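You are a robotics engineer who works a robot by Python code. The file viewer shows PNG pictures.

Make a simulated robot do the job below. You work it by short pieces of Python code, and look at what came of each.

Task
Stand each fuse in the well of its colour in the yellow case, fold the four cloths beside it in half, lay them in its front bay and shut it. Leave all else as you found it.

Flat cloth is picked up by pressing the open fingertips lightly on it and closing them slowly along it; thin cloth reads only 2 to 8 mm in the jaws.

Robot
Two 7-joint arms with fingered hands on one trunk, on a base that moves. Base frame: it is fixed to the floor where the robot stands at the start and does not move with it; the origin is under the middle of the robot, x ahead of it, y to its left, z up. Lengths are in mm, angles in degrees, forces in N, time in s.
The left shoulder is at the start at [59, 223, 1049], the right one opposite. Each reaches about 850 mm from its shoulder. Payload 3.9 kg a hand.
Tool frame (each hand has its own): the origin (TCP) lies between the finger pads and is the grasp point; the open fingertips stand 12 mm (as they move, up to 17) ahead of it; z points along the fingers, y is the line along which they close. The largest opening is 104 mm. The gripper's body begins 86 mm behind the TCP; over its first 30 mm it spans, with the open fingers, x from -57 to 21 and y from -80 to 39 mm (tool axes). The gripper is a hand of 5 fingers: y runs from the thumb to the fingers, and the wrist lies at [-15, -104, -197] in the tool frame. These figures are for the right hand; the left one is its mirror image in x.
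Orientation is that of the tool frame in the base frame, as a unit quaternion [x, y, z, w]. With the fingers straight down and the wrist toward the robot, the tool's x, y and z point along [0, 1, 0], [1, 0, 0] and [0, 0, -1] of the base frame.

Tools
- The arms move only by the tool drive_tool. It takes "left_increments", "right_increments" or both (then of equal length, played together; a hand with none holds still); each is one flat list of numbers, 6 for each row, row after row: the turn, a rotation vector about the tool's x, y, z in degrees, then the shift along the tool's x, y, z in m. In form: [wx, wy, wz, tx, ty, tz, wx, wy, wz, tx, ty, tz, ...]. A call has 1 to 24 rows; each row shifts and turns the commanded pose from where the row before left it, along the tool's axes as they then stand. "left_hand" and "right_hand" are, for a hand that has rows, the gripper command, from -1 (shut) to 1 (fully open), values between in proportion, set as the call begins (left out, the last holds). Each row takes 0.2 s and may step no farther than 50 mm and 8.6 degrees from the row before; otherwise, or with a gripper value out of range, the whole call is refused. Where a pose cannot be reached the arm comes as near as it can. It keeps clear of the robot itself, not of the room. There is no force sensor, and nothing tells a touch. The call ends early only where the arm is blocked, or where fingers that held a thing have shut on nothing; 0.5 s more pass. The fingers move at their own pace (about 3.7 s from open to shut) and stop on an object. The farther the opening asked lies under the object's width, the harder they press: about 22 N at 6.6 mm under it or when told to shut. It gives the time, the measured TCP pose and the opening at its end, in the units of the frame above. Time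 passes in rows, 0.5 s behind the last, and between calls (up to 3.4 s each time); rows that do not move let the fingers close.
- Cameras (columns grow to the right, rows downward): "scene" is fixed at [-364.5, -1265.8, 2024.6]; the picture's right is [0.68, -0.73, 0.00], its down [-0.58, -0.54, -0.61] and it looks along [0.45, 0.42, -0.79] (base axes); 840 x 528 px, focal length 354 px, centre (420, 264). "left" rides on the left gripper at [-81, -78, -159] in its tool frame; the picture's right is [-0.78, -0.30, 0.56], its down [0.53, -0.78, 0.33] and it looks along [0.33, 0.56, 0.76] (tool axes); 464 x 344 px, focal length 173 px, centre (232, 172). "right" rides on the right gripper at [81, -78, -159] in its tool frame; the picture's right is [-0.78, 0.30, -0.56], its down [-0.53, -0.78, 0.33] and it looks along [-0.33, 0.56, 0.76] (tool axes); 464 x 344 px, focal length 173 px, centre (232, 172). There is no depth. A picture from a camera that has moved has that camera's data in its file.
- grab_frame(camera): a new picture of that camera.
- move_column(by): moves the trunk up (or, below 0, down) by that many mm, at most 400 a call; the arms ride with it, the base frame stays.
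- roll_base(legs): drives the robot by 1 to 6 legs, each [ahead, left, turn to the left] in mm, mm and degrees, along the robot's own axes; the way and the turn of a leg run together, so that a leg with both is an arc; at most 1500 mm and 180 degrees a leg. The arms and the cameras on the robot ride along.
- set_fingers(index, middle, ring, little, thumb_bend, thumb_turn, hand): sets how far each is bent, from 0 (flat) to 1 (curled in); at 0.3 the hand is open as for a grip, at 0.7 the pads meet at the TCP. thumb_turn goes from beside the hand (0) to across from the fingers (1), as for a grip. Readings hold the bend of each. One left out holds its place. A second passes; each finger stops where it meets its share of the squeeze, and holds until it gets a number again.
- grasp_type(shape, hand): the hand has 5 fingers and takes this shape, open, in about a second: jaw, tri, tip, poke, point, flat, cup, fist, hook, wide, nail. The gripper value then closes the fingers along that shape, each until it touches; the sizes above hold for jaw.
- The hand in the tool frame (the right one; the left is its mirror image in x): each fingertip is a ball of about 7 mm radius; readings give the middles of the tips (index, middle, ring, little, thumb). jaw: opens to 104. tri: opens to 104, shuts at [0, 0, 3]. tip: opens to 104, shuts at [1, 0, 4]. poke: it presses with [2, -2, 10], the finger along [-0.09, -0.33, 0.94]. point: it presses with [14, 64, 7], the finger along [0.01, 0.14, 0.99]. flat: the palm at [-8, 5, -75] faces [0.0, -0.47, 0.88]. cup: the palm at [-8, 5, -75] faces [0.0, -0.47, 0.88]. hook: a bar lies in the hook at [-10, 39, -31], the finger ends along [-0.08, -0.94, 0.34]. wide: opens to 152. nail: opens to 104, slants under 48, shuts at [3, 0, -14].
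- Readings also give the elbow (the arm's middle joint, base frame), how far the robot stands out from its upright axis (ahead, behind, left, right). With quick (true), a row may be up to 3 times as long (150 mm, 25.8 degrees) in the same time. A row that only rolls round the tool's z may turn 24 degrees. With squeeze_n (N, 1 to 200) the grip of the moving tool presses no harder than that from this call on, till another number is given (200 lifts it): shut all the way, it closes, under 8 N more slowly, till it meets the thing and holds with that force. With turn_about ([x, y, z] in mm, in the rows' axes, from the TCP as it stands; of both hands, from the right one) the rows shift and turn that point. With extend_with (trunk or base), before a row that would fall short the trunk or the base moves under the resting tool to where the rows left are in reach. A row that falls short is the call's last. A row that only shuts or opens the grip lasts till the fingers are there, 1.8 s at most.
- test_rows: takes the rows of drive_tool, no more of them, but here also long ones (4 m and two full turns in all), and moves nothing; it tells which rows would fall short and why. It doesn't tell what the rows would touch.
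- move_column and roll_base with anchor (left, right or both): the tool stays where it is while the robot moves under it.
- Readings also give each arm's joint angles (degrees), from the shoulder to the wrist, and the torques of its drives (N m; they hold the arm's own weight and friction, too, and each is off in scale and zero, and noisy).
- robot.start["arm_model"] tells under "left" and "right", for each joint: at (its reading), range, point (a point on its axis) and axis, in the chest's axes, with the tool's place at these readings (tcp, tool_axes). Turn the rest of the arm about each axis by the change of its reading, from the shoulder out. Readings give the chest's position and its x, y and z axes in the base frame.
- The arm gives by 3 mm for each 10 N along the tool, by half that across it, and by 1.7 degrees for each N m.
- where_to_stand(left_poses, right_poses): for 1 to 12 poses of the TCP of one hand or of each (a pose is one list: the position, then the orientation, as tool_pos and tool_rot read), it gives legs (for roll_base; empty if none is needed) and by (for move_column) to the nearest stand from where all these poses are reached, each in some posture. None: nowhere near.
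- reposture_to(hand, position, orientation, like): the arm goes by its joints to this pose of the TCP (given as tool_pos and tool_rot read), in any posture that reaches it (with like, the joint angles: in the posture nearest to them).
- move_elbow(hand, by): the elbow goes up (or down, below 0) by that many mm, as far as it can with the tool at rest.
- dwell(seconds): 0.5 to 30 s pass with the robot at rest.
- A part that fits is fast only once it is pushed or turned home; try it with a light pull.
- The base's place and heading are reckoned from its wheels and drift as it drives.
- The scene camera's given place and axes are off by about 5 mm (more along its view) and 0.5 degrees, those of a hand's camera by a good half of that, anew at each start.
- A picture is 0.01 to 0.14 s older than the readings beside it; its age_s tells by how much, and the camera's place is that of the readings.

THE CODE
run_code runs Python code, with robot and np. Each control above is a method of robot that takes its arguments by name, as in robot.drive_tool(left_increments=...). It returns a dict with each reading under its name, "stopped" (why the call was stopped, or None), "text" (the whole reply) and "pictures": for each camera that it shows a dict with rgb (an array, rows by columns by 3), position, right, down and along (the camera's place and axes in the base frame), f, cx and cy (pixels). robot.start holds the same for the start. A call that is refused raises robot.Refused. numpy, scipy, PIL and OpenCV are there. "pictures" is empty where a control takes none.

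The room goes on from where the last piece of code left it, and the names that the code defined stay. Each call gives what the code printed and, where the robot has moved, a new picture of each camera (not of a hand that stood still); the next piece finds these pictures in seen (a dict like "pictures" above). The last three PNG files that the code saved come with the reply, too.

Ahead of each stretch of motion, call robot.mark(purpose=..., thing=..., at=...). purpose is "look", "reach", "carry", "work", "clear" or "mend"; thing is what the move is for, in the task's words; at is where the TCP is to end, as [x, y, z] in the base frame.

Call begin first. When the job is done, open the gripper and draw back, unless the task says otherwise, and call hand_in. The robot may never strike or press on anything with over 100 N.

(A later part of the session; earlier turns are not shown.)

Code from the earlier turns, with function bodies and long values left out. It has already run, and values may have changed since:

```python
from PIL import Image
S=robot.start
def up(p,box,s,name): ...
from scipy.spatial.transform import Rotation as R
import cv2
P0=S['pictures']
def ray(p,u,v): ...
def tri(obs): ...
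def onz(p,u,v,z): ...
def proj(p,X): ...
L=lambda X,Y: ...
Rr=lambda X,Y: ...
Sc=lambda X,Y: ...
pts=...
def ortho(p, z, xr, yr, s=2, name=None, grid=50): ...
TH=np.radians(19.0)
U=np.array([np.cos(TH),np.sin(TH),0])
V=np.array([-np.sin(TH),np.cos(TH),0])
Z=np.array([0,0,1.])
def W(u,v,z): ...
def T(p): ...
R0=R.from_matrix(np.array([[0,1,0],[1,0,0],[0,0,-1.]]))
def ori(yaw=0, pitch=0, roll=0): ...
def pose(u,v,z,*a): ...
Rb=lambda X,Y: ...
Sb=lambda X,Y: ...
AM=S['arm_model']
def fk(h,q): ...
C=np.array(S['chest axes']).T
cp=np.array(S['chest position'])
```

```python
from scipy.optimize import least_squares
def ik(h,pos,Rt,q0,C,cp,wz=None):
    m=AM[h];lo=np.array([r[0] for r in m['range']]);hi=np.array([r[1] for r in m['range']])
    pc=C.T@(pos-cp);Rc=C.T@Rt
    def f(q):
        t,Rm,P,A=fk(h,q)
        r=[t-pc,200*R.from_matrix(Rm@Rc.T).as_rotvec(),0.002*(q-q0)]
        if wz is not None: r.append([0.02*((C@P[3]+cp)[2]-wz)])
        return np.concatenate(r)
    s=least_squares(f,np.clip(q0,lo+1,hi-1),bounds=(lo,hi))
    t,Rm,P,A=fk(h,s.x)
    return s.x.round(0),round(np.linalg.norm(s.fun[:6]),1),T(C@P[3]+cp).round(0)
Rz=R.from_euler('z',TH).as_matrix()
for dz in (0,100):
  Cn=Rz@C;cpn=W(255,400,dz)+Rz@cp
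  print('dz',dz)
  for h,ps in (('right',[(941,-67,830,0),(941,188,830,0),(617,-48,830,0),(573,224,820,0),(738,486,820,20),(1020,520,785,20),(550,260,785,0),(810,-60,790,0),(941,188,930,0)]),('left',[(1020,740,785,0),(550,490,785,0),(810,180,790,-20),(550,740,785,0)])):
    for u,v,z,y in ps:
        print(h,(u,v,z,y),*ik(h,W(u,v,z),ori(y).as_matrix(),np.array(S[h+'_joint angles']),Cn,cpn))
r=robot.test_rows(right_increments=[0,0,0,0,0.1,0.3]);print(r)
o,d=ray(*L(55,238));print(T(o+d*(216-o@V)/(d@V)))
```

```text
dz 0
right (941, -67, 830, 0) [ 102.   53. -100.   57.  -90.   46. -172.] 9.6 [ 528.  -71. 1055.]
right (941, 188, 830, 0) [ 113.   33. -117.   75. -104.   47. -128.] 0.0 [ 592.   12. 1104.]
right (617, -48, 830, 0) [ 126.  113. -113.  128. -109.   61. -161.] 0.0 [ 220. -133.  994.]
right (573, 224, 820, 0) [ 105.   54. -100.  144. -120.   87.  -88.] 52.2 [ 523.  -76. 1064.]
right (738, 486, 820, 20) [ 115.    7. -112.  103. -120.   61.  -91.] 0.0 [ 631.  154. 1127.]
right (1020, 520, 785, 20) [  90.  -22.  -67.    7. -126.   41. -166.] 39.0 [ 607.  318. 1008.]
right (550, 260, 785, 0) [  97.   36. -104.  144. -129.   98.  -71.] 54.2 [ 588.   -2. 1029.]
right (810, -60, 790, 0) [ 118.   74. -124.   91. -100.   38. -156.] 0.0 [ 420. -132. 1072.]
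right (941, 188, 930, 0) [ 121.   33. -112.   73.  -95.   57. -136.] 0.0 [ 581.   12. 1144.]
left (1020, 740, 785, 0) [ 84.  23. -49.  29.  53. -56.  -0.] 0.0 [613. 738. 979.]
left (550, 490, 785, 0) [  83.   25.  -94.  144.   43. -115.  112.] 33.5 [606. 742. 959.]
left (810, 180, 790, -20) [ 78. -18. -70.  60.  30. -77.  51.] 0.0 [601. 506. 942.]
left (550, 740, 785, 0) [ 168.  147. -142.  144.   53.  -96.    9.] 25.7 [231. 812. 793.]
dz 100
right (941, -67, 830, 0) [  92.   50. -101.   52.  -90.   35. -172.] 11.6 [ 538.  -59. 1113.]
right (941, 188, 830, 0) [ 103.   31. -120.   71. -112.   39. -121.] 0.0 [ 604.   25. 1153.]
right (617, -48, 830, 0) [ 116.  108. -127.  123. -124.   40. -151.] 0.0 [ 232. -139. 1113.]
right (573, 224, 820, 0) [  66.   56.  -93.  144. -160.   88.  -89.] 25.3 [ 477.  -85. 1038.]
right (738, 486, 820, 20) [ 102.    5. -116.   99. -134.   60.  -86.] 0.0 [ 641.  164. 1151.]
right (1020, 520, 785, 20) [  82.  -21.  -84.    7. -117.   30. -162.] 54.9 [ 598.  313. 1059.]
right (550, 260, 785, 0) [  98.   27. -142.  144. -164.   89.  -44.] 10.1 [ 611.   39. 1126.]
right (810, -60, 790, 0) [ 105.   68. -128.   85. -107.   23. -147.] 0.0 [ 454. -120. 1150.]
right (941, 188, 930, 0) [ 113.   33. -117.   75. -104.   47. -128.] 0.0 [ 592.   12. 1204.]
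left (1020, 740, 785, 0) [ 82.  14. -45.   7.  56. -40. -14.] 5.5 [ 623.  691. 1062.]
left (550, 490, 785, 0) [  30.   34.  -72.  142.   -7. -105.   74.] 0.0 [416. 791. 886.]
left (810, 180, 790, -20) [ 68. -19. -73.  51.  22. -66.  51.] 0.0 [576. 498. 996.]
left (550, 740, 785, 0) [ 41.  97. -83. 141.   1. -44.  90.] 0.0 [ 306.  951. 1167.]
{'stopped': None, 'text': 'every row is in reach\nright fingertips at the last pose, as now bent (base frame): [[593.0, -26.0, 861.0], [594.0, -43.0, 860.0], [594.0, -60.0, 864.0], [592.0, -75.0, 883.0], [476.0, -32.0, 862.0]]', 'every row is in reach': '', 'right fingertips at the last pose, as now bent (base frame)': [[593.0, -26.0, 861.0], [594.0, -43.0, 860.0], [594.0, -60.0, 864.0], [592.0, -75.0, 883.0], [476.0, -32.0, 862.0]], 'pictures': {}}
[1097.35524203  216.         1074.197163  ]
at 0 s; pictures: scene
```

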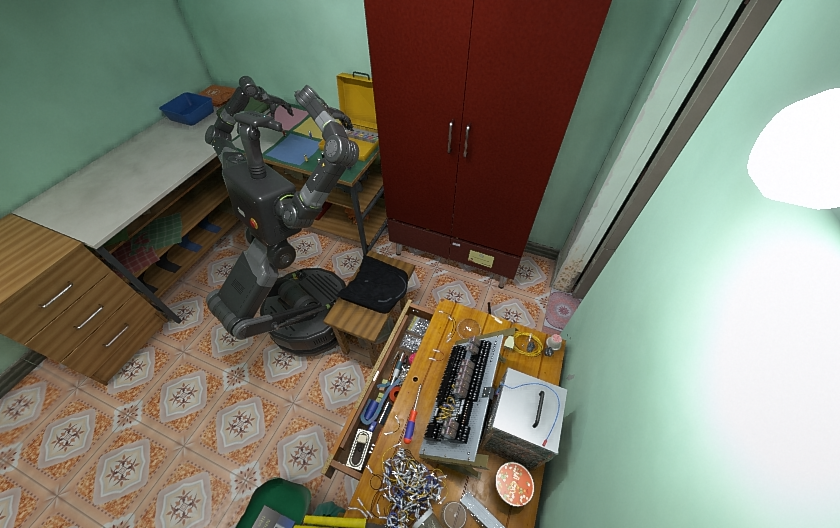

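```python
def ikc(h,pos,Rt,q0,C,cp):
    m=AM[h];lo=np.array([r[0] for r in m['range']]);hi=np.array([r[1] for r in m['range']]);mid=(lo+hi)/2;hw=(hi-lo)/2
    pc=C.T@(pos-cp);Rc=C.T@Rt
    def f(q):
        t,Rm,P,A=fk(h,q)
        return np.concatenate([t-pc,200*R.from_matrix(Rm@Rc.T).as_rotvec(),0.5*((q-mid)/hw)**3])
    s=least_squares(f,np.clip(q0,lo+1,hi-1),bounds=(lo,hi))
    t,Rm,P,A=fk(h,s.x)
    return s.x.round(0),round(np.linalg.norm(s.fun[:6]),1),T(C@P[3]+cp).round(0)
for (u0,v0,dz) in ((220,285,0),(220,285,70)):
  Cn=Rz@C;cpn=W(u0,v0,dz)+Rz@cp
  print('stand',u0,v0,dz)
  for q0 in ([113,33,-117,75,-104,47,-128],[75,50,-50,90,50,-70,30]):
    for u,v,z,y in [(941,-67,825,-10),(941,188,825,0),(941,188,900,0),(617,-48,825,0),(573,224,820,10),(574,116,825,0),(574,116,900,0),(738,486,820,20)]:
        print((u,v,z,y),*ikc('right',W(u,v,z),ori(y).as_matrix(),np.array(q0,float),Cn,cpn))
o,d=ray(*L(55,238))
for s in (400,450,500,550,600): 
    p=T(o+d*s);print(p.round(0),np.linalg.norm(p[[0,2]]-[986,814]))
o,d=ray(*Sc(880,128));print(T(o+d*(205-o@V)/(d@V)))
o,d=ray(*Sc(775,540));print(T(o+d*(205-o@V)/(d@V)))
```

```text
stand 220 285 0
(941, -67, 825, -10) [ 100.   40.  -96.   58. -107.   53. -145.] 0.0 [ 542. -134. 1047.]
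(941, 188, 825, 0) [ 102.   16. -100.   58. -112.   57. -128.] 0.0 [ 598.  -11. 1056.]
(941, 188, 900, 0) [ 108.   16.  -98.   58. -107.   63. -133.] 0.0 [ 595.  -11. 1094.]
(617, -48, 825, 0) [   7.  104.  -10.  137. -126.   49. -115.] 0.0 [ 302. -257. 1122.]
(573, 224, 820, 10) [ 112.   30. -110.  144. -131.   84.  -70.] 0.0 [ 567.  -83. 1104.]
(574, 116, 825, 0) [ 104.   54.  -99.  144. -125.   86.  -88.] 26.9 [ 486. -192. 1060.]
(574, 116, 900, 0) [ 125.   54. -100.  144. -106.   85.  -90.] 22.2 [ 467. -193. 1132.]
(738, 486, 820, 20) [ 103.  -10. -100.   75. -120.   67. -105.] 0.0 [ 597.  141. 1064.]
(941, -67, 825, -10) [ 86.  38. -66.  57.  56. -63.  29.] 0.0 [ 541. -127.  993.]
(941, 188, 825, 0) [ 91.  16. -76.  58.  51. -67.  45.] 0.0 [ 595.   -9. 1002.]
(941, 188, 900, 0) [100.  16. -79.  58.  59. -71.  43.] 0.0 [ 599.   -9. 1052.]
(617, -48, 825, 0) [ 16.  97. -16. 137.  55. -56.  59.] 0.0 [ 294. -264. 1083.]
(573, 224, 820, 10) [ 106.   31. -105.  144.   48.  -88.  107.] 0.0 [ 568.  -90. 1078.]
(574, 116, 825, 0) [ 97.  55. -92. 144.  54. -90.  90.] 26.8 [ 485. -193. 1037.]
(574, 116, 900, 0) [114.  55. -89. 144.  73. -91.  88.] 22.1 [ 477. -195. 1099.]
(738, 486, 820, 20) [ 95. -10. -90.  75.  51. -75.  70.] 0.0 [ 597.  137. 1021.]
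stand 220 285 70
(941, -67, 825, -10) [  93.   38.  -98.   54. -109.   46. -143.] 0.0 [ 546. -126. 1086.]
(941, 188, 825, 0) [  95.   15. -102.   55. -116.   51. -126.] 0.0 [ 599.   -3. 1089.]
(941, 188, 900, 0) [ 102.   16. -100.   58. -112.   58. -129.] 0.0 [ 598.  -12. 1129.]
(617, -48, 825, 0) [  32.   88.  -44.  134. -140.   54. -118.] 0.0 [ 301. -265. 1102.]
(573, 224, 820, 10) [  98.   29. -115.  140. -147.   86.  -70.] 0.0 [ 573.  -82. 1101.]
(574, 116, 825, 0) [  80.   55.  -96.  144. -149.   87.  -88.] 13.4 [ 469. -196. 1049.]
(574, 116, 900, 0) [ 105.   54.  -99.  144. -124.   86.  -88.] 27.1 [ 486. -192. 1135.]
(738, 486, 820, 20) [  94.  -11. -103.   72. -129.   64. -104.] 0.0 [ 594.  145. 1084.]
(941, -67, 825, -10) [ 77.  36. -61.  54.  50. -58.  28.] 0.0 [ 537. -116. 1022.]
(941, 188, 825, 0) [ 82.  14. -73.  55.  44. -62.  45.] 0.0 [ 588.    0. 1028.]
(941, 188, 900, 0) [ 91.  16. -77.  58.  52. -67.  45.] 0.0 [ 596.  -10. 1076.]
(617, -48, 825, 0) [ 27.  88. -39. 134.  40. -54.  62.] 0.0 [ 301. -265. 1100.]
(573, 224, 820, 10) [  85.   33. -102.  140.   30.  -93.   99.] 0.0 [ 553. -100. 1042.]
(574, 116, 825, 0) [ 79.  55. -94. 144.  31. -88.  91.] 13.3 [ 467. -197. 1045.]
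(574, 116, 900, 0) [ 98.  55. -91. 144.  55. -90.  90.] 27.0 [ 485. -193. 1111.]
(738, 486, 820, 20) [ 83. -10. -88.  72.  39. -73.  67.] 0.0 [ 584.  139. 1027.]
[ 851.  222. 1125.] 338.72421551008216
[ 900.  221. 1115.] 312.70036558577397
[ 949.  220. 1105.] 292.96110762303834
[ 998.  218. 1095.] 280.83477348726416
[1047.  217. 1085.] 277.3218291033963
[ 955.24561312  205.         1090.64471509]
[670.73366301 205.         817.23917619]
at 0 s; pictures: none, as the robot has not moved
```

```python
def show(r,keys=('tool_pos','tool_rot','finger_gap','joint angles','elbow')):
    print('t',r['t'],'stopped',r['stopped'])
    for h in ('left','right'):
        print(h,'T',T(r[h+'_tool_pos']).round(1),'gap',r[h+'_finger_gap'],'q',r[h+'_joint angles'],'elbow',T(r[h+'_elbow']).round(0))
robot.mark(purpose='reach',thing='fuses',at=list(W(640,130,950)))
r=robot.move_column(by=170);show(r)
r=robot.roll_base(legs=[[184,320,19.1]]);show(r);print(r['text'])
last=r
```

```text
t 2.7 stopped None
left T [ 560.   283.1 1215.4] gap 103.8 q [65.1, 68.7, -19.3, 99.3, 72.4, -102.1, 16.0] elbow [ 298.  454. 1192.]
right T [ 401.7 -171.4 1331.9] gap 103.6 q [126.9, 21.0, -80.2, 91.1, -90.6, 99.5, -109.9] elbow [ 144. -390. 1417.]
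t 5.8 stopped None
left T [ 662.2  731.6 1215.8] gap 103.8 q [65.4, 68.4, -19.4, 99.1, 72.4, -102.5, 15.9] elbow [ 360.  805. 1193.]
right T [ 664.5  250.7 1332.6] gap 103.6 q [126.9, 21.0, -80.2, 90.9, -90.6, 99.4, -110.0] elbow [ 493.  -42. 1417.]
t: 5.8
left_tool_pos: [387.9, 907.3, 1215.8]
left_tool_rot: [0.577, 0.817, -0.001, 0.001]
left_finger_gap: 103.8
left_shape: jaw
left_bend: [0.3, 0.3, 0.3, 0.3, 0.3, 0.97]
left_fingertips: [[-5.9, 57.5, 2.7], [10.4, 59.0, 4.4], [28.5, 60.1, 0.0], [43.1, 56.7, -19.2], [0.0, -58.7, 1.9]]
left_joint angles: [65.4, 68.4, -19.4, 99.1, 72.4, -102.5, 15.9]
left_joint torques: [11.7, 4.07, 5.34, 1.16, -0.29, 0.87, -0.01]
left_elbow: [78.0, 878.0, 1193.0]
right_tool_pos: [546.7, 453.4, 1332.6]
right_tool_rot: [0.579, 0.816, 0.001, 0.001]
right_finger_gap: 103.6
right_shape: jaw
right_bend: [0.3, 0.3, 0.3, 0.3, 0.3, 0.97]
right_fingertips: [[6.4, 57.6, 3.6], [-11.3, 58.7, 3.7], [-28.3, 58.9, 0.2], [-42.8, 55.8, -18.7], [0.0, -59.7, 1.6]]
right_joint angles: [126.9, 21.0, -80.2, 90.9, -90.6, 99.4, -110.0]
right_joint torques: [9.97, 0.86, 3.52, -3.5, -0.76, -0.23, -0.06]
right_elbow: [480.0, 121.0, 1417.0]
trunk travel left (down, up): [-343.0, 48.0]
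robot x, y, heading: [124.4, 339.6, 19.7]
stands out: [510.0, 340.0, 600.0, 390.0]
chest position: [99.7, 331.3, 1229.0]
chest axes: [[0.9431, 0.3324, -0.0105], [-0.3324, 0.9431, -0.002], [0.0092, 0.0054, 0.9999]]
at 6 s; pictures: scene, right, left
```

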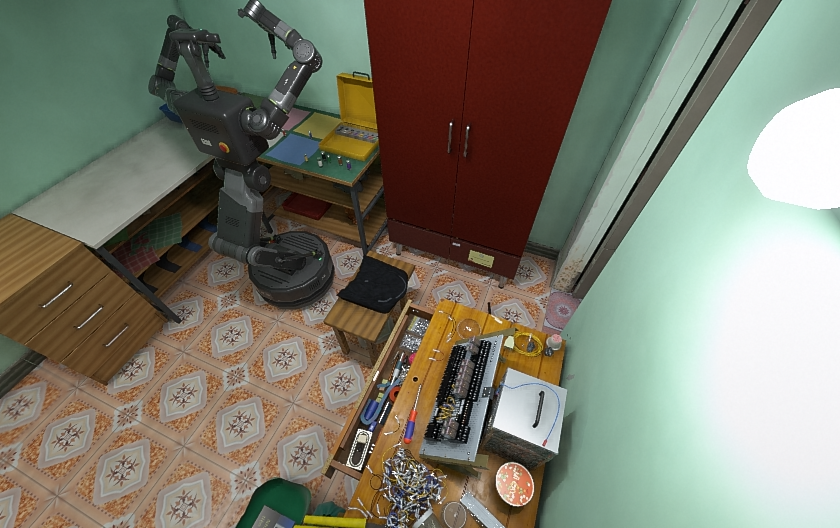

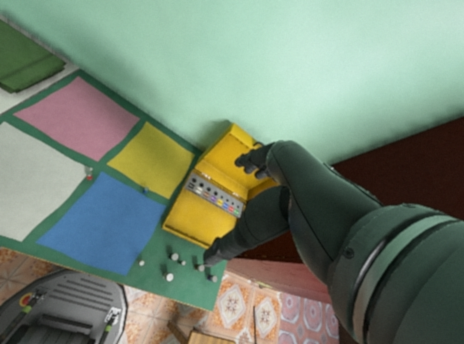

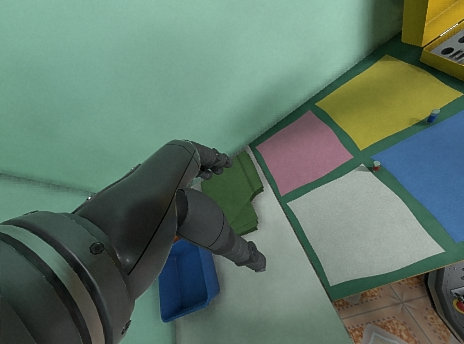

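```python
P1=dict(seen)
def orthoT(p,z,ur,vr,s=2,name=None,grid=50):
    q=dict(p)
    for k in ('position','right','down','along'): q[k]=T(p[k])
    return ortho(q,z,ur,vr,s,name,grid)
a=orthoT(P1['left'],776,(450,1120),(100,950),1.5,'a.png')
a=orthoT(P1['right'],776,(450,1120),(-200,950),1.2,'b.png')
up(P1['scene'],(220,60,400,320),5,'c.png')
def chest(r): return np.array(r['chest axes']).T,np.array(r['chest position'])
C1,cp1=chest(last)
for u,v,z,y in [(941,-67,825,-10),(941,188,825,0),(941,60,825,0),(941,188,900,0),(617,-48,825,0),(573,224,820,10),(574,116,825,0),(574,116,900,0),(738,486,820,20)]:
    print((u,v,z,y),*ikc('right',W(u,v,z),ori(y).as_matrix(),np.array([113,33,-117,75,-104,47,-128],float),C1,cp1))
print(robot.where_to_stand(right_poses=[pose(941,-67,822,-10),pose(941,188,825),pose(617,-48,830),pose(573,115,830),pose(573,115,880),pose(738,486,820,20)])['text'])
```

```text
(941, -67, 825, -10) [  71.   16.  -93.   10.  -90.   32. -172.] 6.6 [ 545.  -13. 1122.]
(941, 188, 825, 0) [  71.   -7.  -94.    7. -107.   35. -155.] 6.7 [ 547.  116. 1121.]
(941, 60, 825, 0) [  72.   10.  -92.   17.  -99.   34. -166.] 0.0 [ 551.   24. 1123.]
(941, 188, 900, 0) [  80.    4.  -99.   29. -109.   45. -141.] 0.0 [ 565.   58. 1167.]
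(617, -48, 825, 0) [  19.   72.  -50.  118. -154.   50. -119.] 0.0 [ 295. -249. 1121.]
(573, 224, 820, 10) [  69.   31. -113.  122. -163.   78.  -79.] 0.0 [ 511.  -94. 1113.]
(574, 116, 825, 0) [  94.   34. -144.  128. -164.   68.  -52.] 2.7 [ 524. -113. 1230.]
(574, 116, 900, 0) [  68.   54.  -99.  138. -156.   82.  -88.] 0.0 [ 436. -196. 1147.]
(738, 486, 820, 20) [  70.  -18. -105.   48. -135.   51. -112.] 0.0 [ 528.  176. 1119.]
legs: [[75.0, 225.0, 0.0]]
by: -300.0
at 6 s; pictures: scene, a.png, b.png, c.png
```

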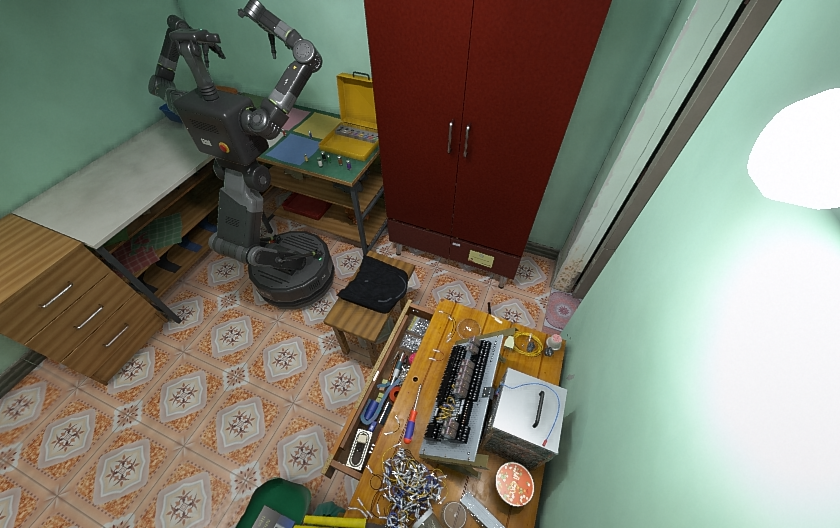

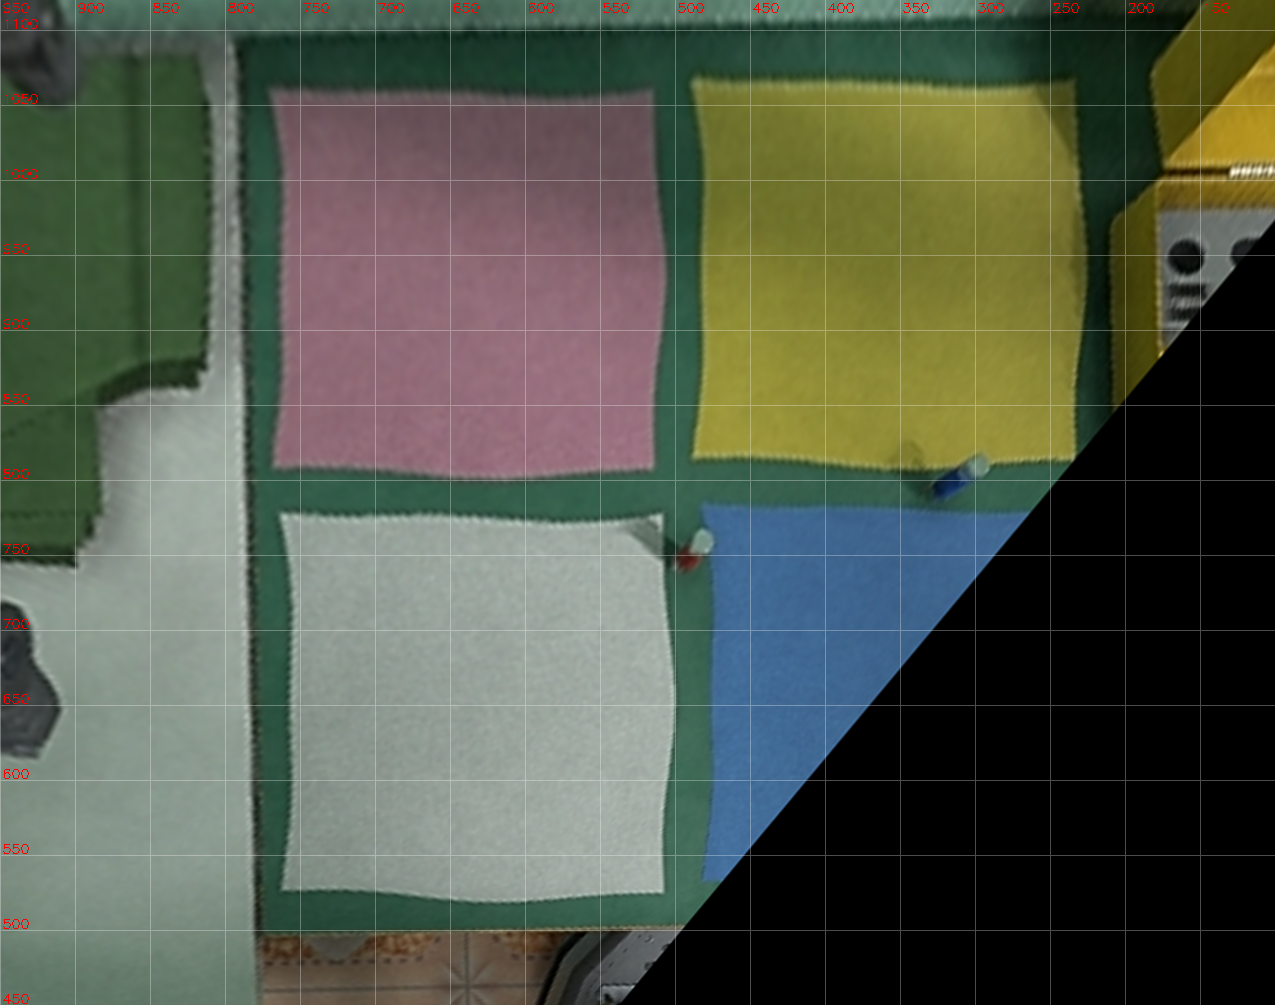

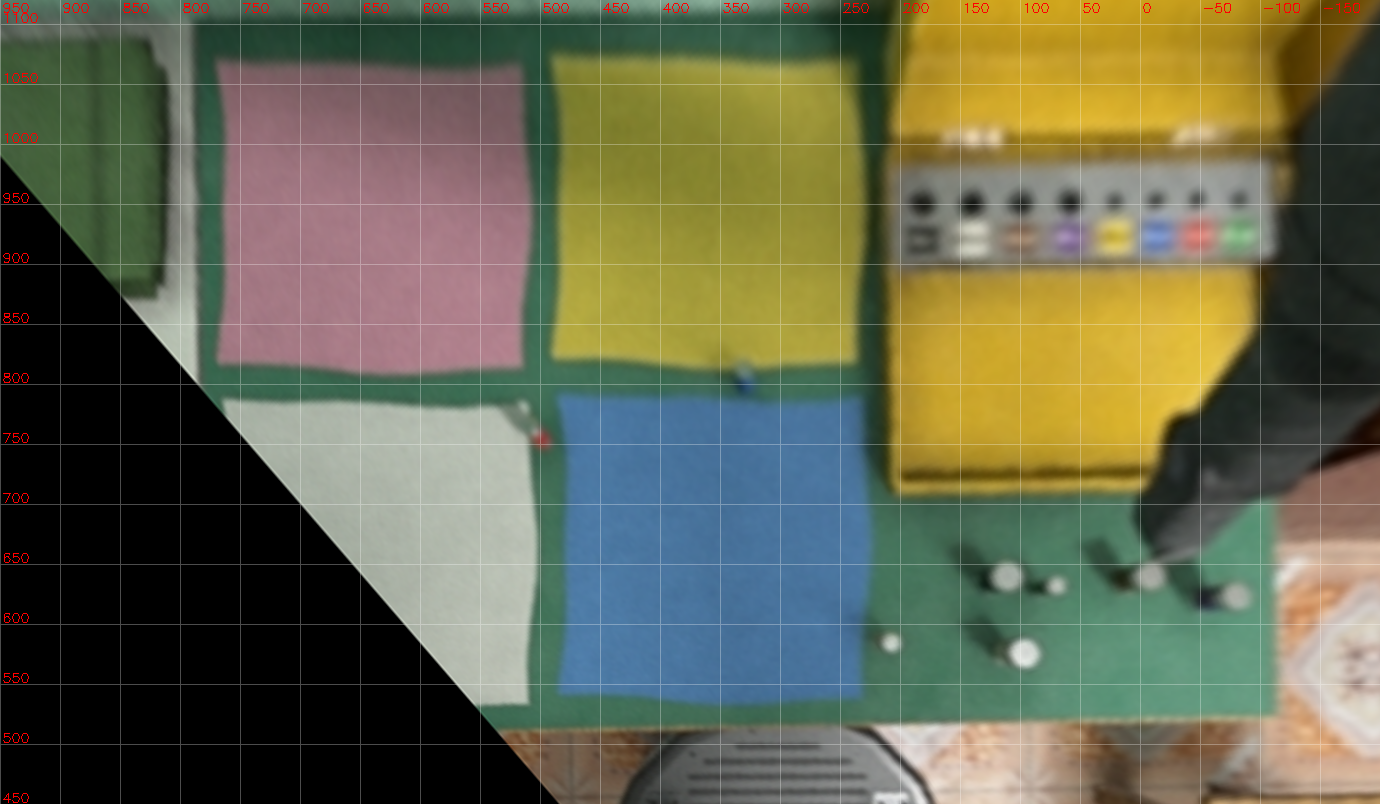

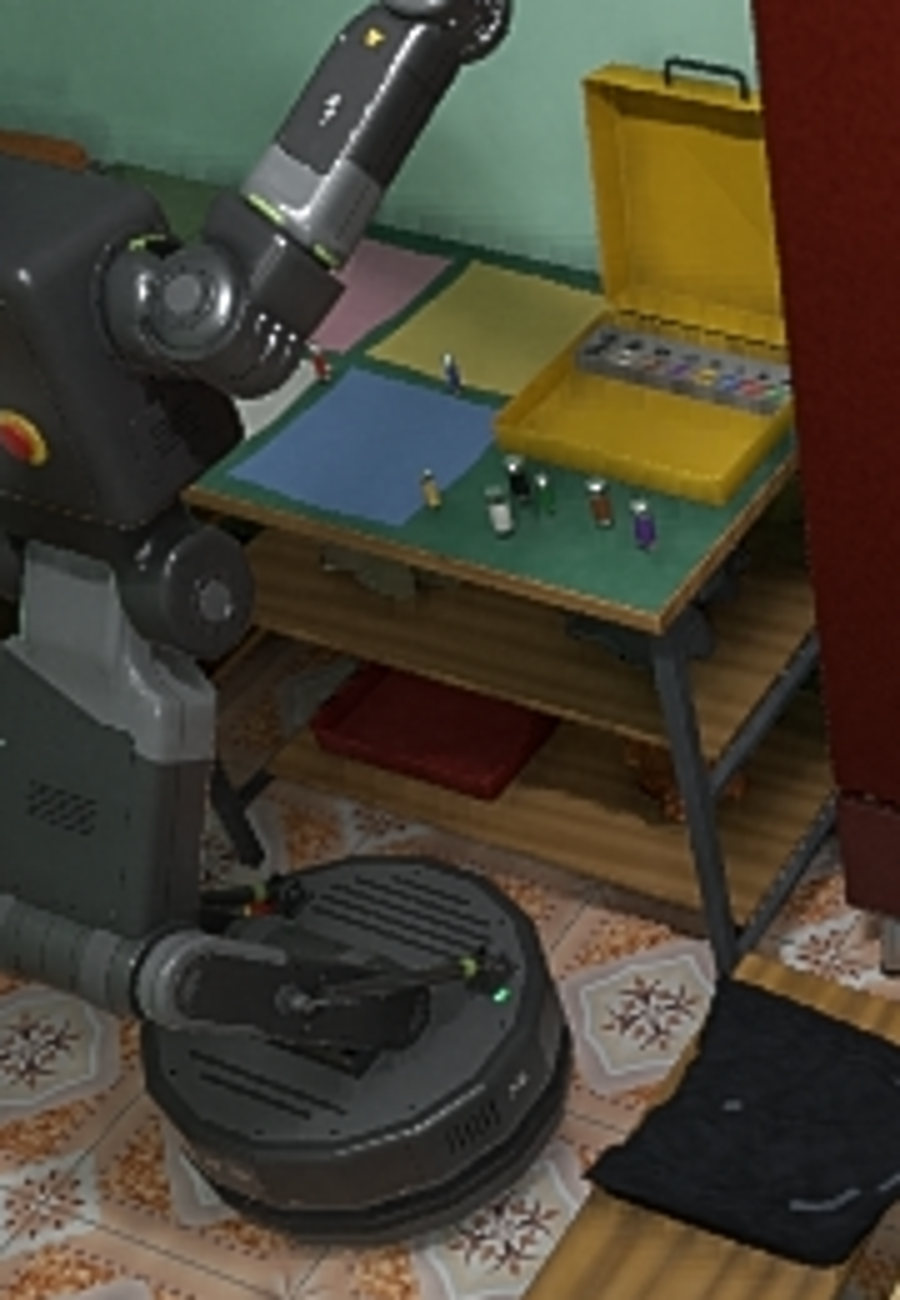

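```python
from scipy.spatial.transform import Slerp
from scipy.interpolate import PchipInterpolator
r=robot.test_rows(right_increments=[0,0,40,0,0.1,0.1]);print(r['text'])
Rm=R.from_quat(last['right_tool_rot']);p=np.array(last['right_tool_pos']);tip=np.array(last['right_fingertips'][0]);dR=R.from_rotvec([0,0,40],degrees=True)
print('before',p+Rm.apply([0,100,100])+(Rm*dR).apply(tip),'after',p+(Rm*dR).apply(np.array([0,100,100])+tip))
CMD={}
def sync(r,hands=('left','right')):
    for h in hands: CMD[h]=(np.array(r[h+'_tool_pos'],float),R.from_quat(r[h+'_tool_rot']))
sync(last)
def curve(h,wps,start=None):
    p0,r0=start or CMD[h]
    ps=np.array([p0]+[w[0] for w in wps]);rs=R.concatenate([r0]+[w[1] for w in wps])
    d=[max(np.linalg.norm(ps[i+1]-ps[i]),np.degrees((rs[i].inv()*rs[i+1]).magnitude())*5.5,1e-3) for i in range(len(ps)-1)]
    return ps,rs,np.array(d)
def plan(goals,step=40,n=None,ease=True):
    cs={h:curve(h,w) for h,w in goals.items()}
    if len(cs)==2 and len(cs['left'][2])==len(cs['right'][2]):
        d=np.maximum(cs['left'][2],cs['right'][2]);cs={h:(c[0],c[1],d) for h,c in cs.items()}
    Lm=max(c[2].sum() for c in cs.values())
    n=n or max(1,int(np.ceil(Lm/step))+(1 if ease and Lm>step else 0))
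    while True:
        w=np.ones(n)
        if ease and n>=3: w[0]=w[-1]=.5
        s=np.cumsum(w)/w.sum();out={};ok=True
        for h,(ps,rs,d) in cs.items():
            k=np.concatenate([[0],np.cumsum(d)])/d.sum();k[-1]=1
            Pp=PchipInterpolator(k,np.array([T(x) for x in ps]))(np.clip(s,0,1));Pp=[W(*x) for x in Pp];Rs=Slerp(k,rs)(np.clip(s,0,1))
            out[h]=list(zip(Pp,[Rs[i] for i in range(n)]))
            rw=np.array(rows(h,out[h])).reshape(-1,6)
            if np.linalg.norm(rw[:,:3],axis=1).max()>8.5 or np.linalg.norm(rw[:,3:],axis=1).max()>.0495: ok=False
        if ok: return out
        n+=1
def rows(h,seq):
    p,r=CMD[h];o=[]
    for q,s in seq:
        o+=list((r.inv()*s).as_rotvec(degrees=True))+list(r.inv().apply(q-p)/1000);p,r=q,s
    return [float(x) for x in o]
LOG=[]
def run(seqs,grip=None,test=False,quiet=False,**kw):
    global last
    n=len(next(iter(seqs.values())))
    if test:
        r=robot.test_rows(**{h+'_increments':rows(h,s[:24]) for h,s in seqs.items()});print(n,'rows:',r['text'][:700]);return r
    for i in range(0,n,24):
        a={h+'_increments':rows(h,s[i:i+24]) for h,s in seqs.items()}
        for h,g in (grip or {}).items(): a[h+'_hand']=g
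        r=robot.drive_tool(**a,**kw);last=r;LOG.append(r)
        for h,s in seqs.items(): CMD[h]=s[i:i+24][-1]
        if r['stopped']:
            print('STOPPED',r['text']);sync(r,list(seqs));break
    if not quiet:
        for h in seqs:
            print(h,'t',r['t'],'T',T(r[h+'_tool_pos']).round(1),'err',(T(r[h+'_tool_pos'])-T(CMD[h][0])).round(1),round(np.degrees((R.from_quat(r[h+'_tool_rot']).inv()*CMD[h][1]).magnitude()),2),'gap',r[h+'_finger_gap'],'q',np.round(r[h+'_joint angles']),'elb',T(r[h+'_elbow']).round(0))
    return r
def wp(u,v,z,*a): return (W(u,v,z),ori(*a))
def go(right=None,left=None,grip=None,step=40,n=None,test=False,hold=0,pre=0,ease=True,**kw):
    g={h:[wp(*w) for w in x] for h,x in (('left',left),('right',right)) if x}
    s=plan(g,step,n,ease)
    s={h:[CMD[h]]*pre+x+[x[-1]]*hold for h,x in s.items()}
    return run(s,grip,test,**kw)
gv=lambda gap: float(np.clip(gap/52-1,-1,1))
```

```text
every row is in reach
right fingertips at the last pose, as now bent (base frame): [[697.0, 470.0, 1231.0], [692.0, 454.0, 1230.0], [686.0, 438.0, 1234.0], [679.0, 425.0, 1253.0], [585.0, 506.0, 1232.0]]
before [ 697.51721284  472.08534793 1229.42875299] after [ 696.66260576  403.68666684 1229.39398574]
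at 6 s; pictures: scene
```

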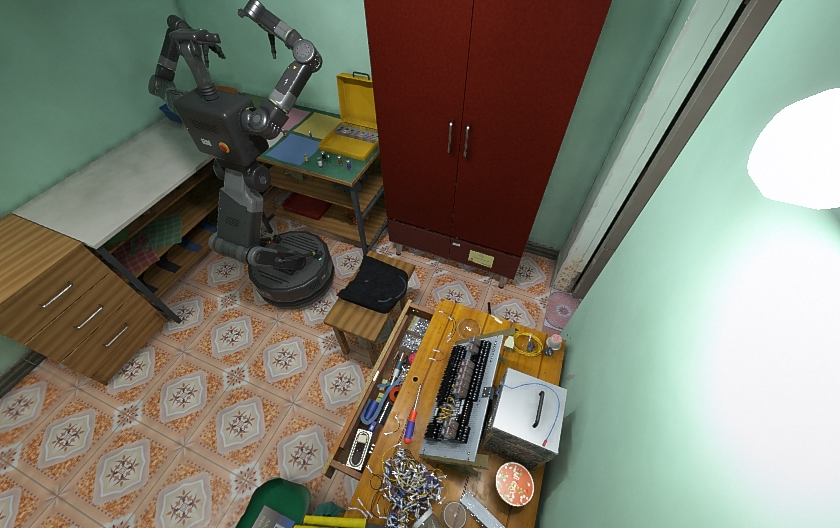

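```python
robot.mark(purpose='reach',thing='black fuse',at=list(W(634,128,824)))
r=robot.move_column(by=-65);last=r;sync(r);print(r['chest position'],r['chest axes'])
r=robot.grasp_type(shape='tri',hand='right');print(r['right_fingertips'],r['right_bend'])
go(right=[(640,135,960,-10)],test=True)
r=go(right=[(640,135,960,-10)],grip={'right':gv(44)},step=45)
print(r['right_fingertips'],r['right_bend'],r['chest position'])
```

```text
[110.3, 334.3, 1162.8] [[0.9421, 0.3318, -0.0489], [-0.3323, 0.9432, -0.0017], [0.0455, 0.0178, 0.9988]]
[[8.7, 58.0, 2.0], [-8.6, 59.3, 4.6], [-24.5, -7.8, -49.9], [-35.9, -8.8, -56.1], [0.0, -59.7, 1.6]] [0.31, 0.3, 0.92, 0.92, 0.3, 0.97]
10 rows: every row is in reach
right fingertips at the last pose, as now bent (base frame): [[617.0, 352.0, 958.0], [620.0, 336.0, 956.0], [557.0, 309.0, 1011.0], [557.0, 298.0, 1016.0], [502.0, 326.0, 959.0]]
right t 10.8 T [639.6 135.3 960. ] err [-0.4  0.3  0. ] 0.18 gap 43.9 q [ 100.   45.  -98.  132. -125.   90.  -81.] elb [ 498. -162. 1189.]
[[8.8, 28.6, 3.9], [-8.3, 31.1, 3.5], [-25.6, -6.9, -55.1], [-36.8, -8.4, -62.2], [0.4, -30.8, 2.9]] [0.53, 0.53, 0.95, 0.96, 0.53, 1.0] [110.4, 333.6, 1163.4]
at 11 s; pictures: scene, right, left
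```

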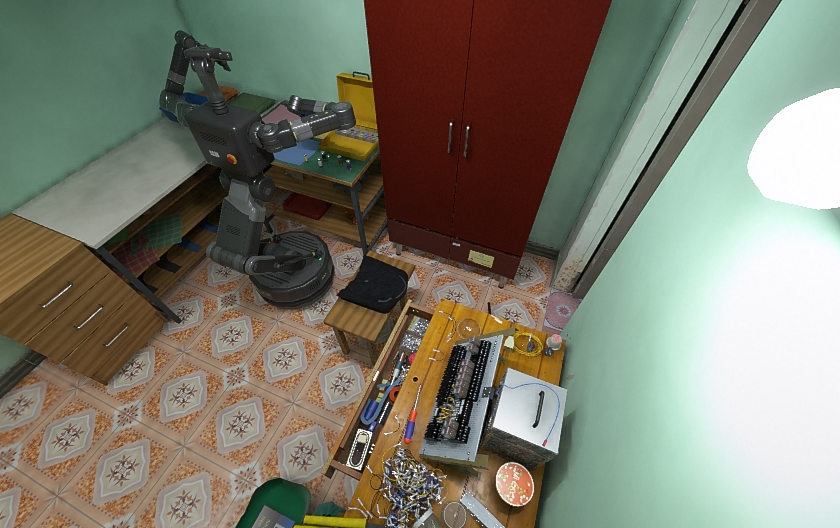

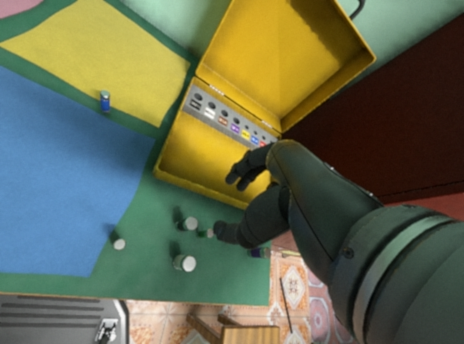

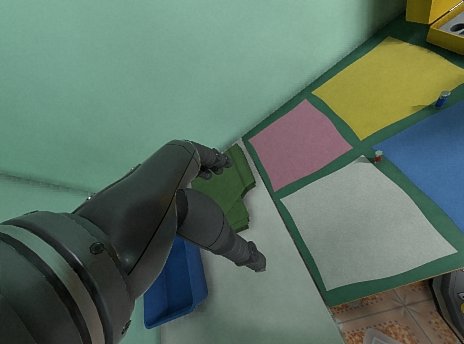

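```python
VIEWS=[]  # (picture, reading) of the right camera since the base stopped
def keep(h='right'):
    p=dict(seen[h]);p['tcp']=np.array(last[h+'_tool_pos']);p['rot']=R.from_quat(last[h+'_tool_rot']);p['tips']=np.array(last[h+'_fingertips']);p['h']=h;VIEWS.append(p);return p
p=dict(P1['right']);p['tcp']=np.array([546.7,453.4,1332.6]);p['rot']=R.from_quat([0.579,0.816,0.001,0.001]);p['h']='right';VIEWS.append(p)
p=keep()
orthoT(p,834,(540,680),(-90,260),4,'a.png',20)
orthoT(p,804,(880,1000),(-110,230),4,'b.png',20)
up(p,(90,80,300,290),5,'c.png')
```

```text
at 11 s; pictures: a.png, b.png, c.png
```

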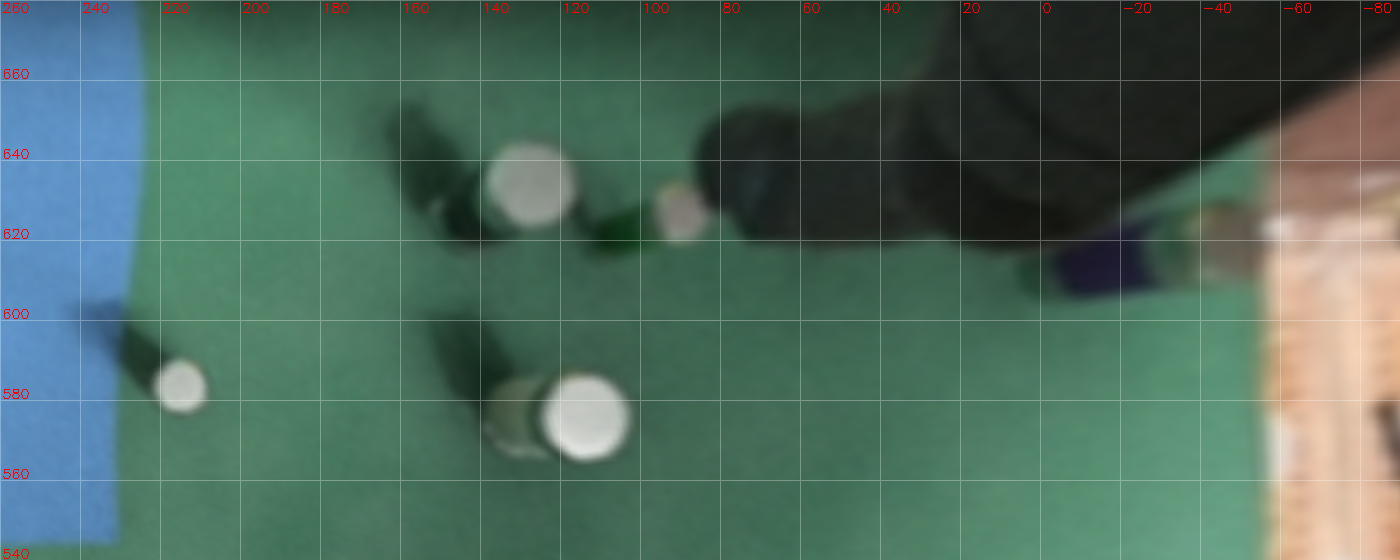

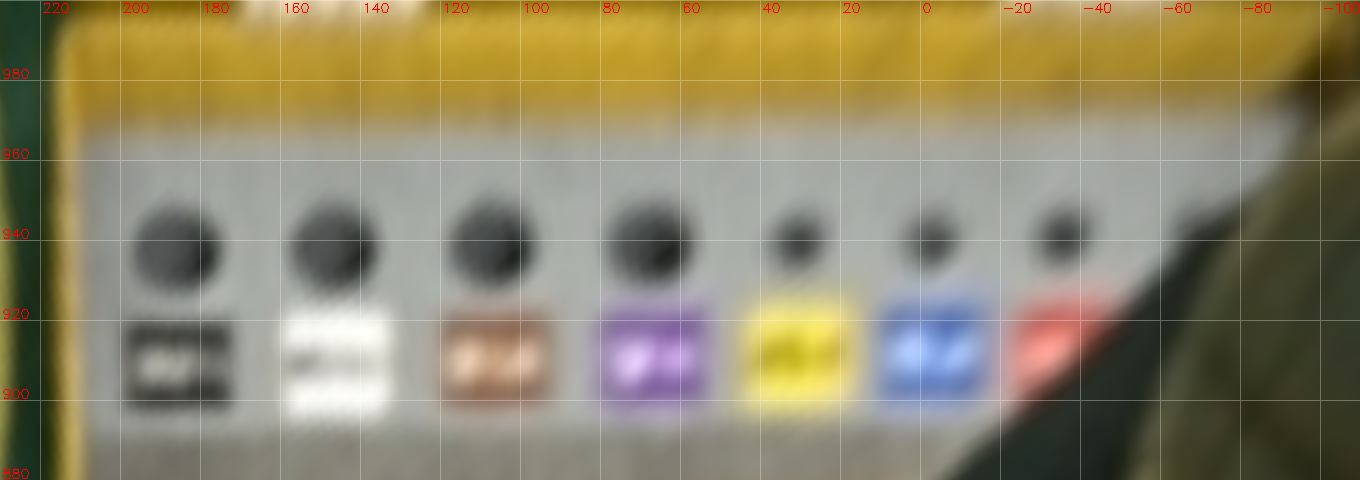

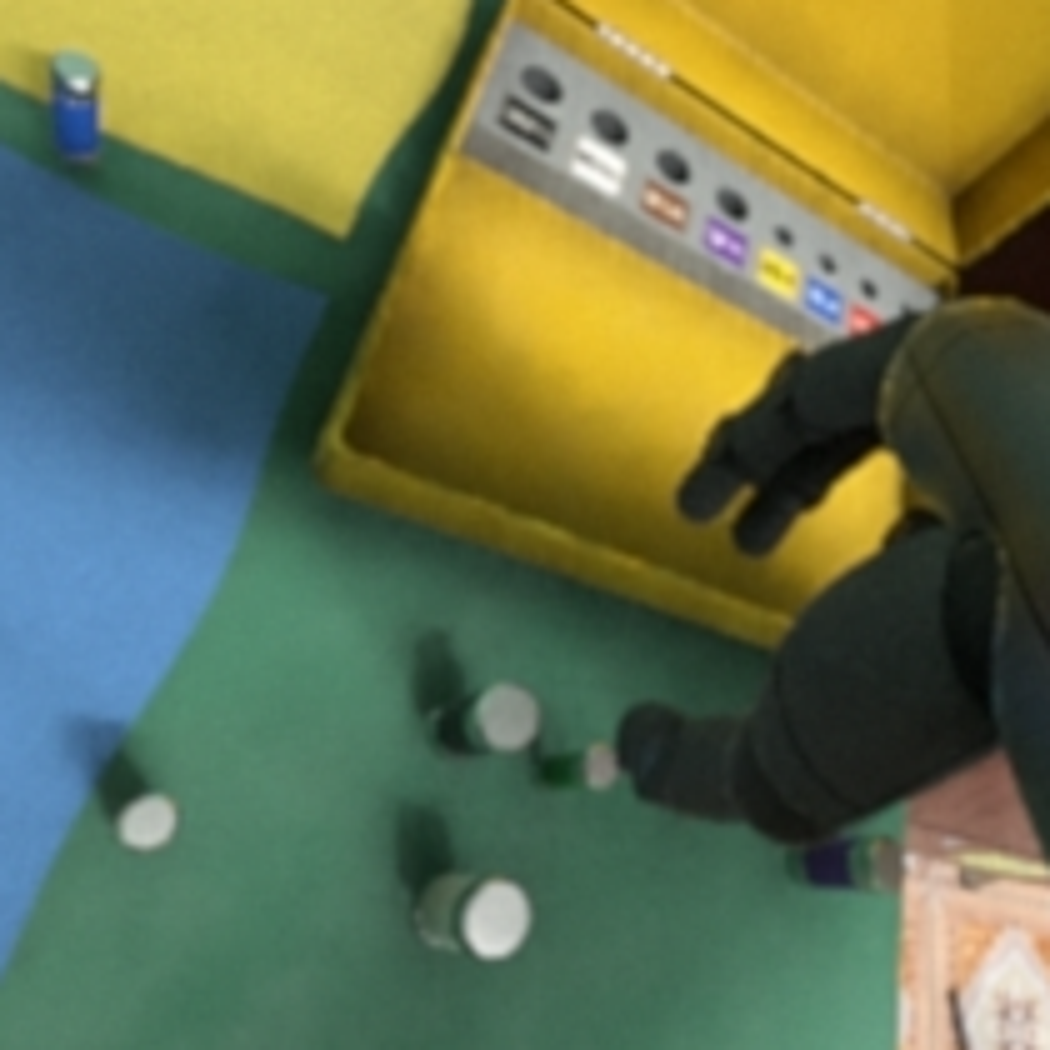

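```python
from scipy.ndimage import map_coordinates, gaussian_filter
CAL={'right':np.zeros(6),'left':np.zeros(6)}   # camera error in the tool frame: rotvec deg, shift mm
def cal(p,c=None):
    c=CAL[p['h']] if c is None else c
    q=dict(p);Rt=p['rot'];dR=R.from_rotvec(Rt.apply(c[:3]),degrees=True)
    for k in ('right','down','along'): q[k]=dR.apply(p[k])
    q['position']=p['position']+Rt.apply(c[3:]);return q
def circfit(p,c,r,sign,win=3.5,arc=None,dbg=None):
    # c in the table frame; sign +1: bright disc, -1: dark disc
    q=cal(p);g=gaussian_filter(p['rgb'].astype(float).mean(2),.4);c=np.array(c,float)
    an=np.radians(np.arange(0,360,6) if arc is None else np.arange(arc[0],arc[1],6))
    for it in range(4):
        w=win if it<2 else 2.0
        rr=np.arange(max(r-w,1),r+w,.1)
        X=c[0]+np.outer(np.cos(an),rr);Y=c[1]+np.outer(np.sin(an),rr)
        uv=proj(q,X[...,None]*U+Y[...,None]*V+c[2]*Z)-.5
        I=map_coordinates(g,[uv[...,1],uv[...,0]],order=3,mode='nearest')
        G=-sign*np.gradient(I,axis=1);k=G.argmax(1);s=G.max(1);ok=(k>0)&(k<len(rr)-1)&(s>.25*np.median(s))
        x=c[0]+np.cos(an)*rr[k];y=c[1]+np.sin(an)*rr[k]
        if ok.sum()<8: return None
        f=least_squares(lambda a:np.append(np.hypot(x[ok]-a[0],y[ok]-a[1])-a[2],(a[2]-r)*(0.3 if arc is None else 3)),[c[0],c[1],r],loss='cauchy',f_scale=.25)
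        c[:2]=f.x[:2]
    res=np.median(np.abs(f.fun))
    if dbg is not None:
        s_=8;im=orthoT(q,c[2],(c[0]-18,c[0]+18),(c[1]-18,c[1]+18),s_,None,0)
        cv2.circle(im,(144*16,144*16),int(f.x[2]*s_*16),(255,0,0),1,cv2.LINE_AA,4);dbg.append(im)
    return c,f.x[2],res,ok.mean()
PT={'t_black':[634,127,834],'t_white':[575.5,113.5,834],'t_green':[626,87,826],'t_brown':[633,16,834],'t_purple':[617,-48,834],'t_yellow':[583,215,826],'t_blue':[797,333,826],'t_red':[751,497,826],
 'w_black':[937,186,804],'w_white':[938,146,804],'w_brown':[939,107,804],'w_purple':[939,67,804],'w_yellow':[939,31,804],'w_blue':[940,-3,804],'w_red':[940,-36,804],'w_green':[940,-69,804]}
PT={k:np.array(v,float) for k,v in PT.items()}
BIG=('black','white','brown','purple')
def rad(k): return (10.8 if k[2:] in BIG else 6.8)+(0.4 if k[0]=='w' else 0)
OBS=[]
def sheet(ims,name,nc=5):
    while len(ims)%nc: ims.append(np.zeros_like(ims[0]))
    Image.fromarray(np.vstack([np.hstack(ims[i:i+nc]) for i in range(0,len(ims),nc)])).save(name)
def observe(i,keys,name='a.png',arcs={},sg={}):
    i=i%len(VIEWS);p=VIEWS[i];d=[]
    for k in keys:
        o=circfit(p,PT[k],rad(k),sg.get(k,1 if k[0]=='t' else -1),arc=arcs.get(k),dbg=d)
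        OBS[:]=[x for x in OBS if not(x[0]==i and x[1]==k)]
        if o is None: print(k,'none');continue
        cv2.putText(d[-1],f'{i} {k}',(4,14),0,.5,(255,255,0),1)
        print(i,k,o[0].round(2),'r',round(o[1],2),'res',round(o[2],2),round(o[3],2));OBS.append((i,k,proj(cal(p),W(*o[0]))))
    if d: sheet(d,name)
observe(1,['t_black','t_white','t_yellow','t_blue','w_black','w_white','w_brown','w_purple','w_yellow','w_blue','w_red'],'a.png')
r=go(right=[(634,127,862,-10)],step=35)
p=keep();up(p,(90,60,330,330),4,'c.png')
```

```text
1 t_black [633.96 127.41 834.  ] r 10.61 res 0.31 1.0
1 t_white [575.58 113.54 834.  ] r 10.37 res 0.13 1.0
1 t_yellow [583.57 214.55 826.  ] r 6.33 res 0.13 1.0
1 t_blue [800.84 329.21 826.  ] r 7.02 res 0.49 0.7
1 w_black [937.36 185.97 804.  ] r 10.57 res 0.21 1.0
1 w_white [937.54 146.7  804.  ] r 10.43 res 0.15 1.0
1 w_brown [938.75 107.08 804.  ] r 10.06 res 0.15 1.0
1 w_purple [938.82  67.55 804.  ] r 9.85 res 0.29 0.85
1 w_yellow [939.41  30.58 804.  ] r 5.55 res 0.06 0.68
1 w_blue [939.45  -2.62 804.  ] r 5.76 res 0.13 0.8
1 w_red [940.33 -36.13 804.  ] r 5.57 res 0.12 0.72
right t 12.0 T [633.4 126.3 862.7] err [-0.6 -0.7  0.7] 0.18 gap 43.9 q [  88.   46. -107.  130. -143.   84.  -76.] elb [ 497. -164. 1134.]
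at 12 s; pictures: scene, right, a.png, c.png
```

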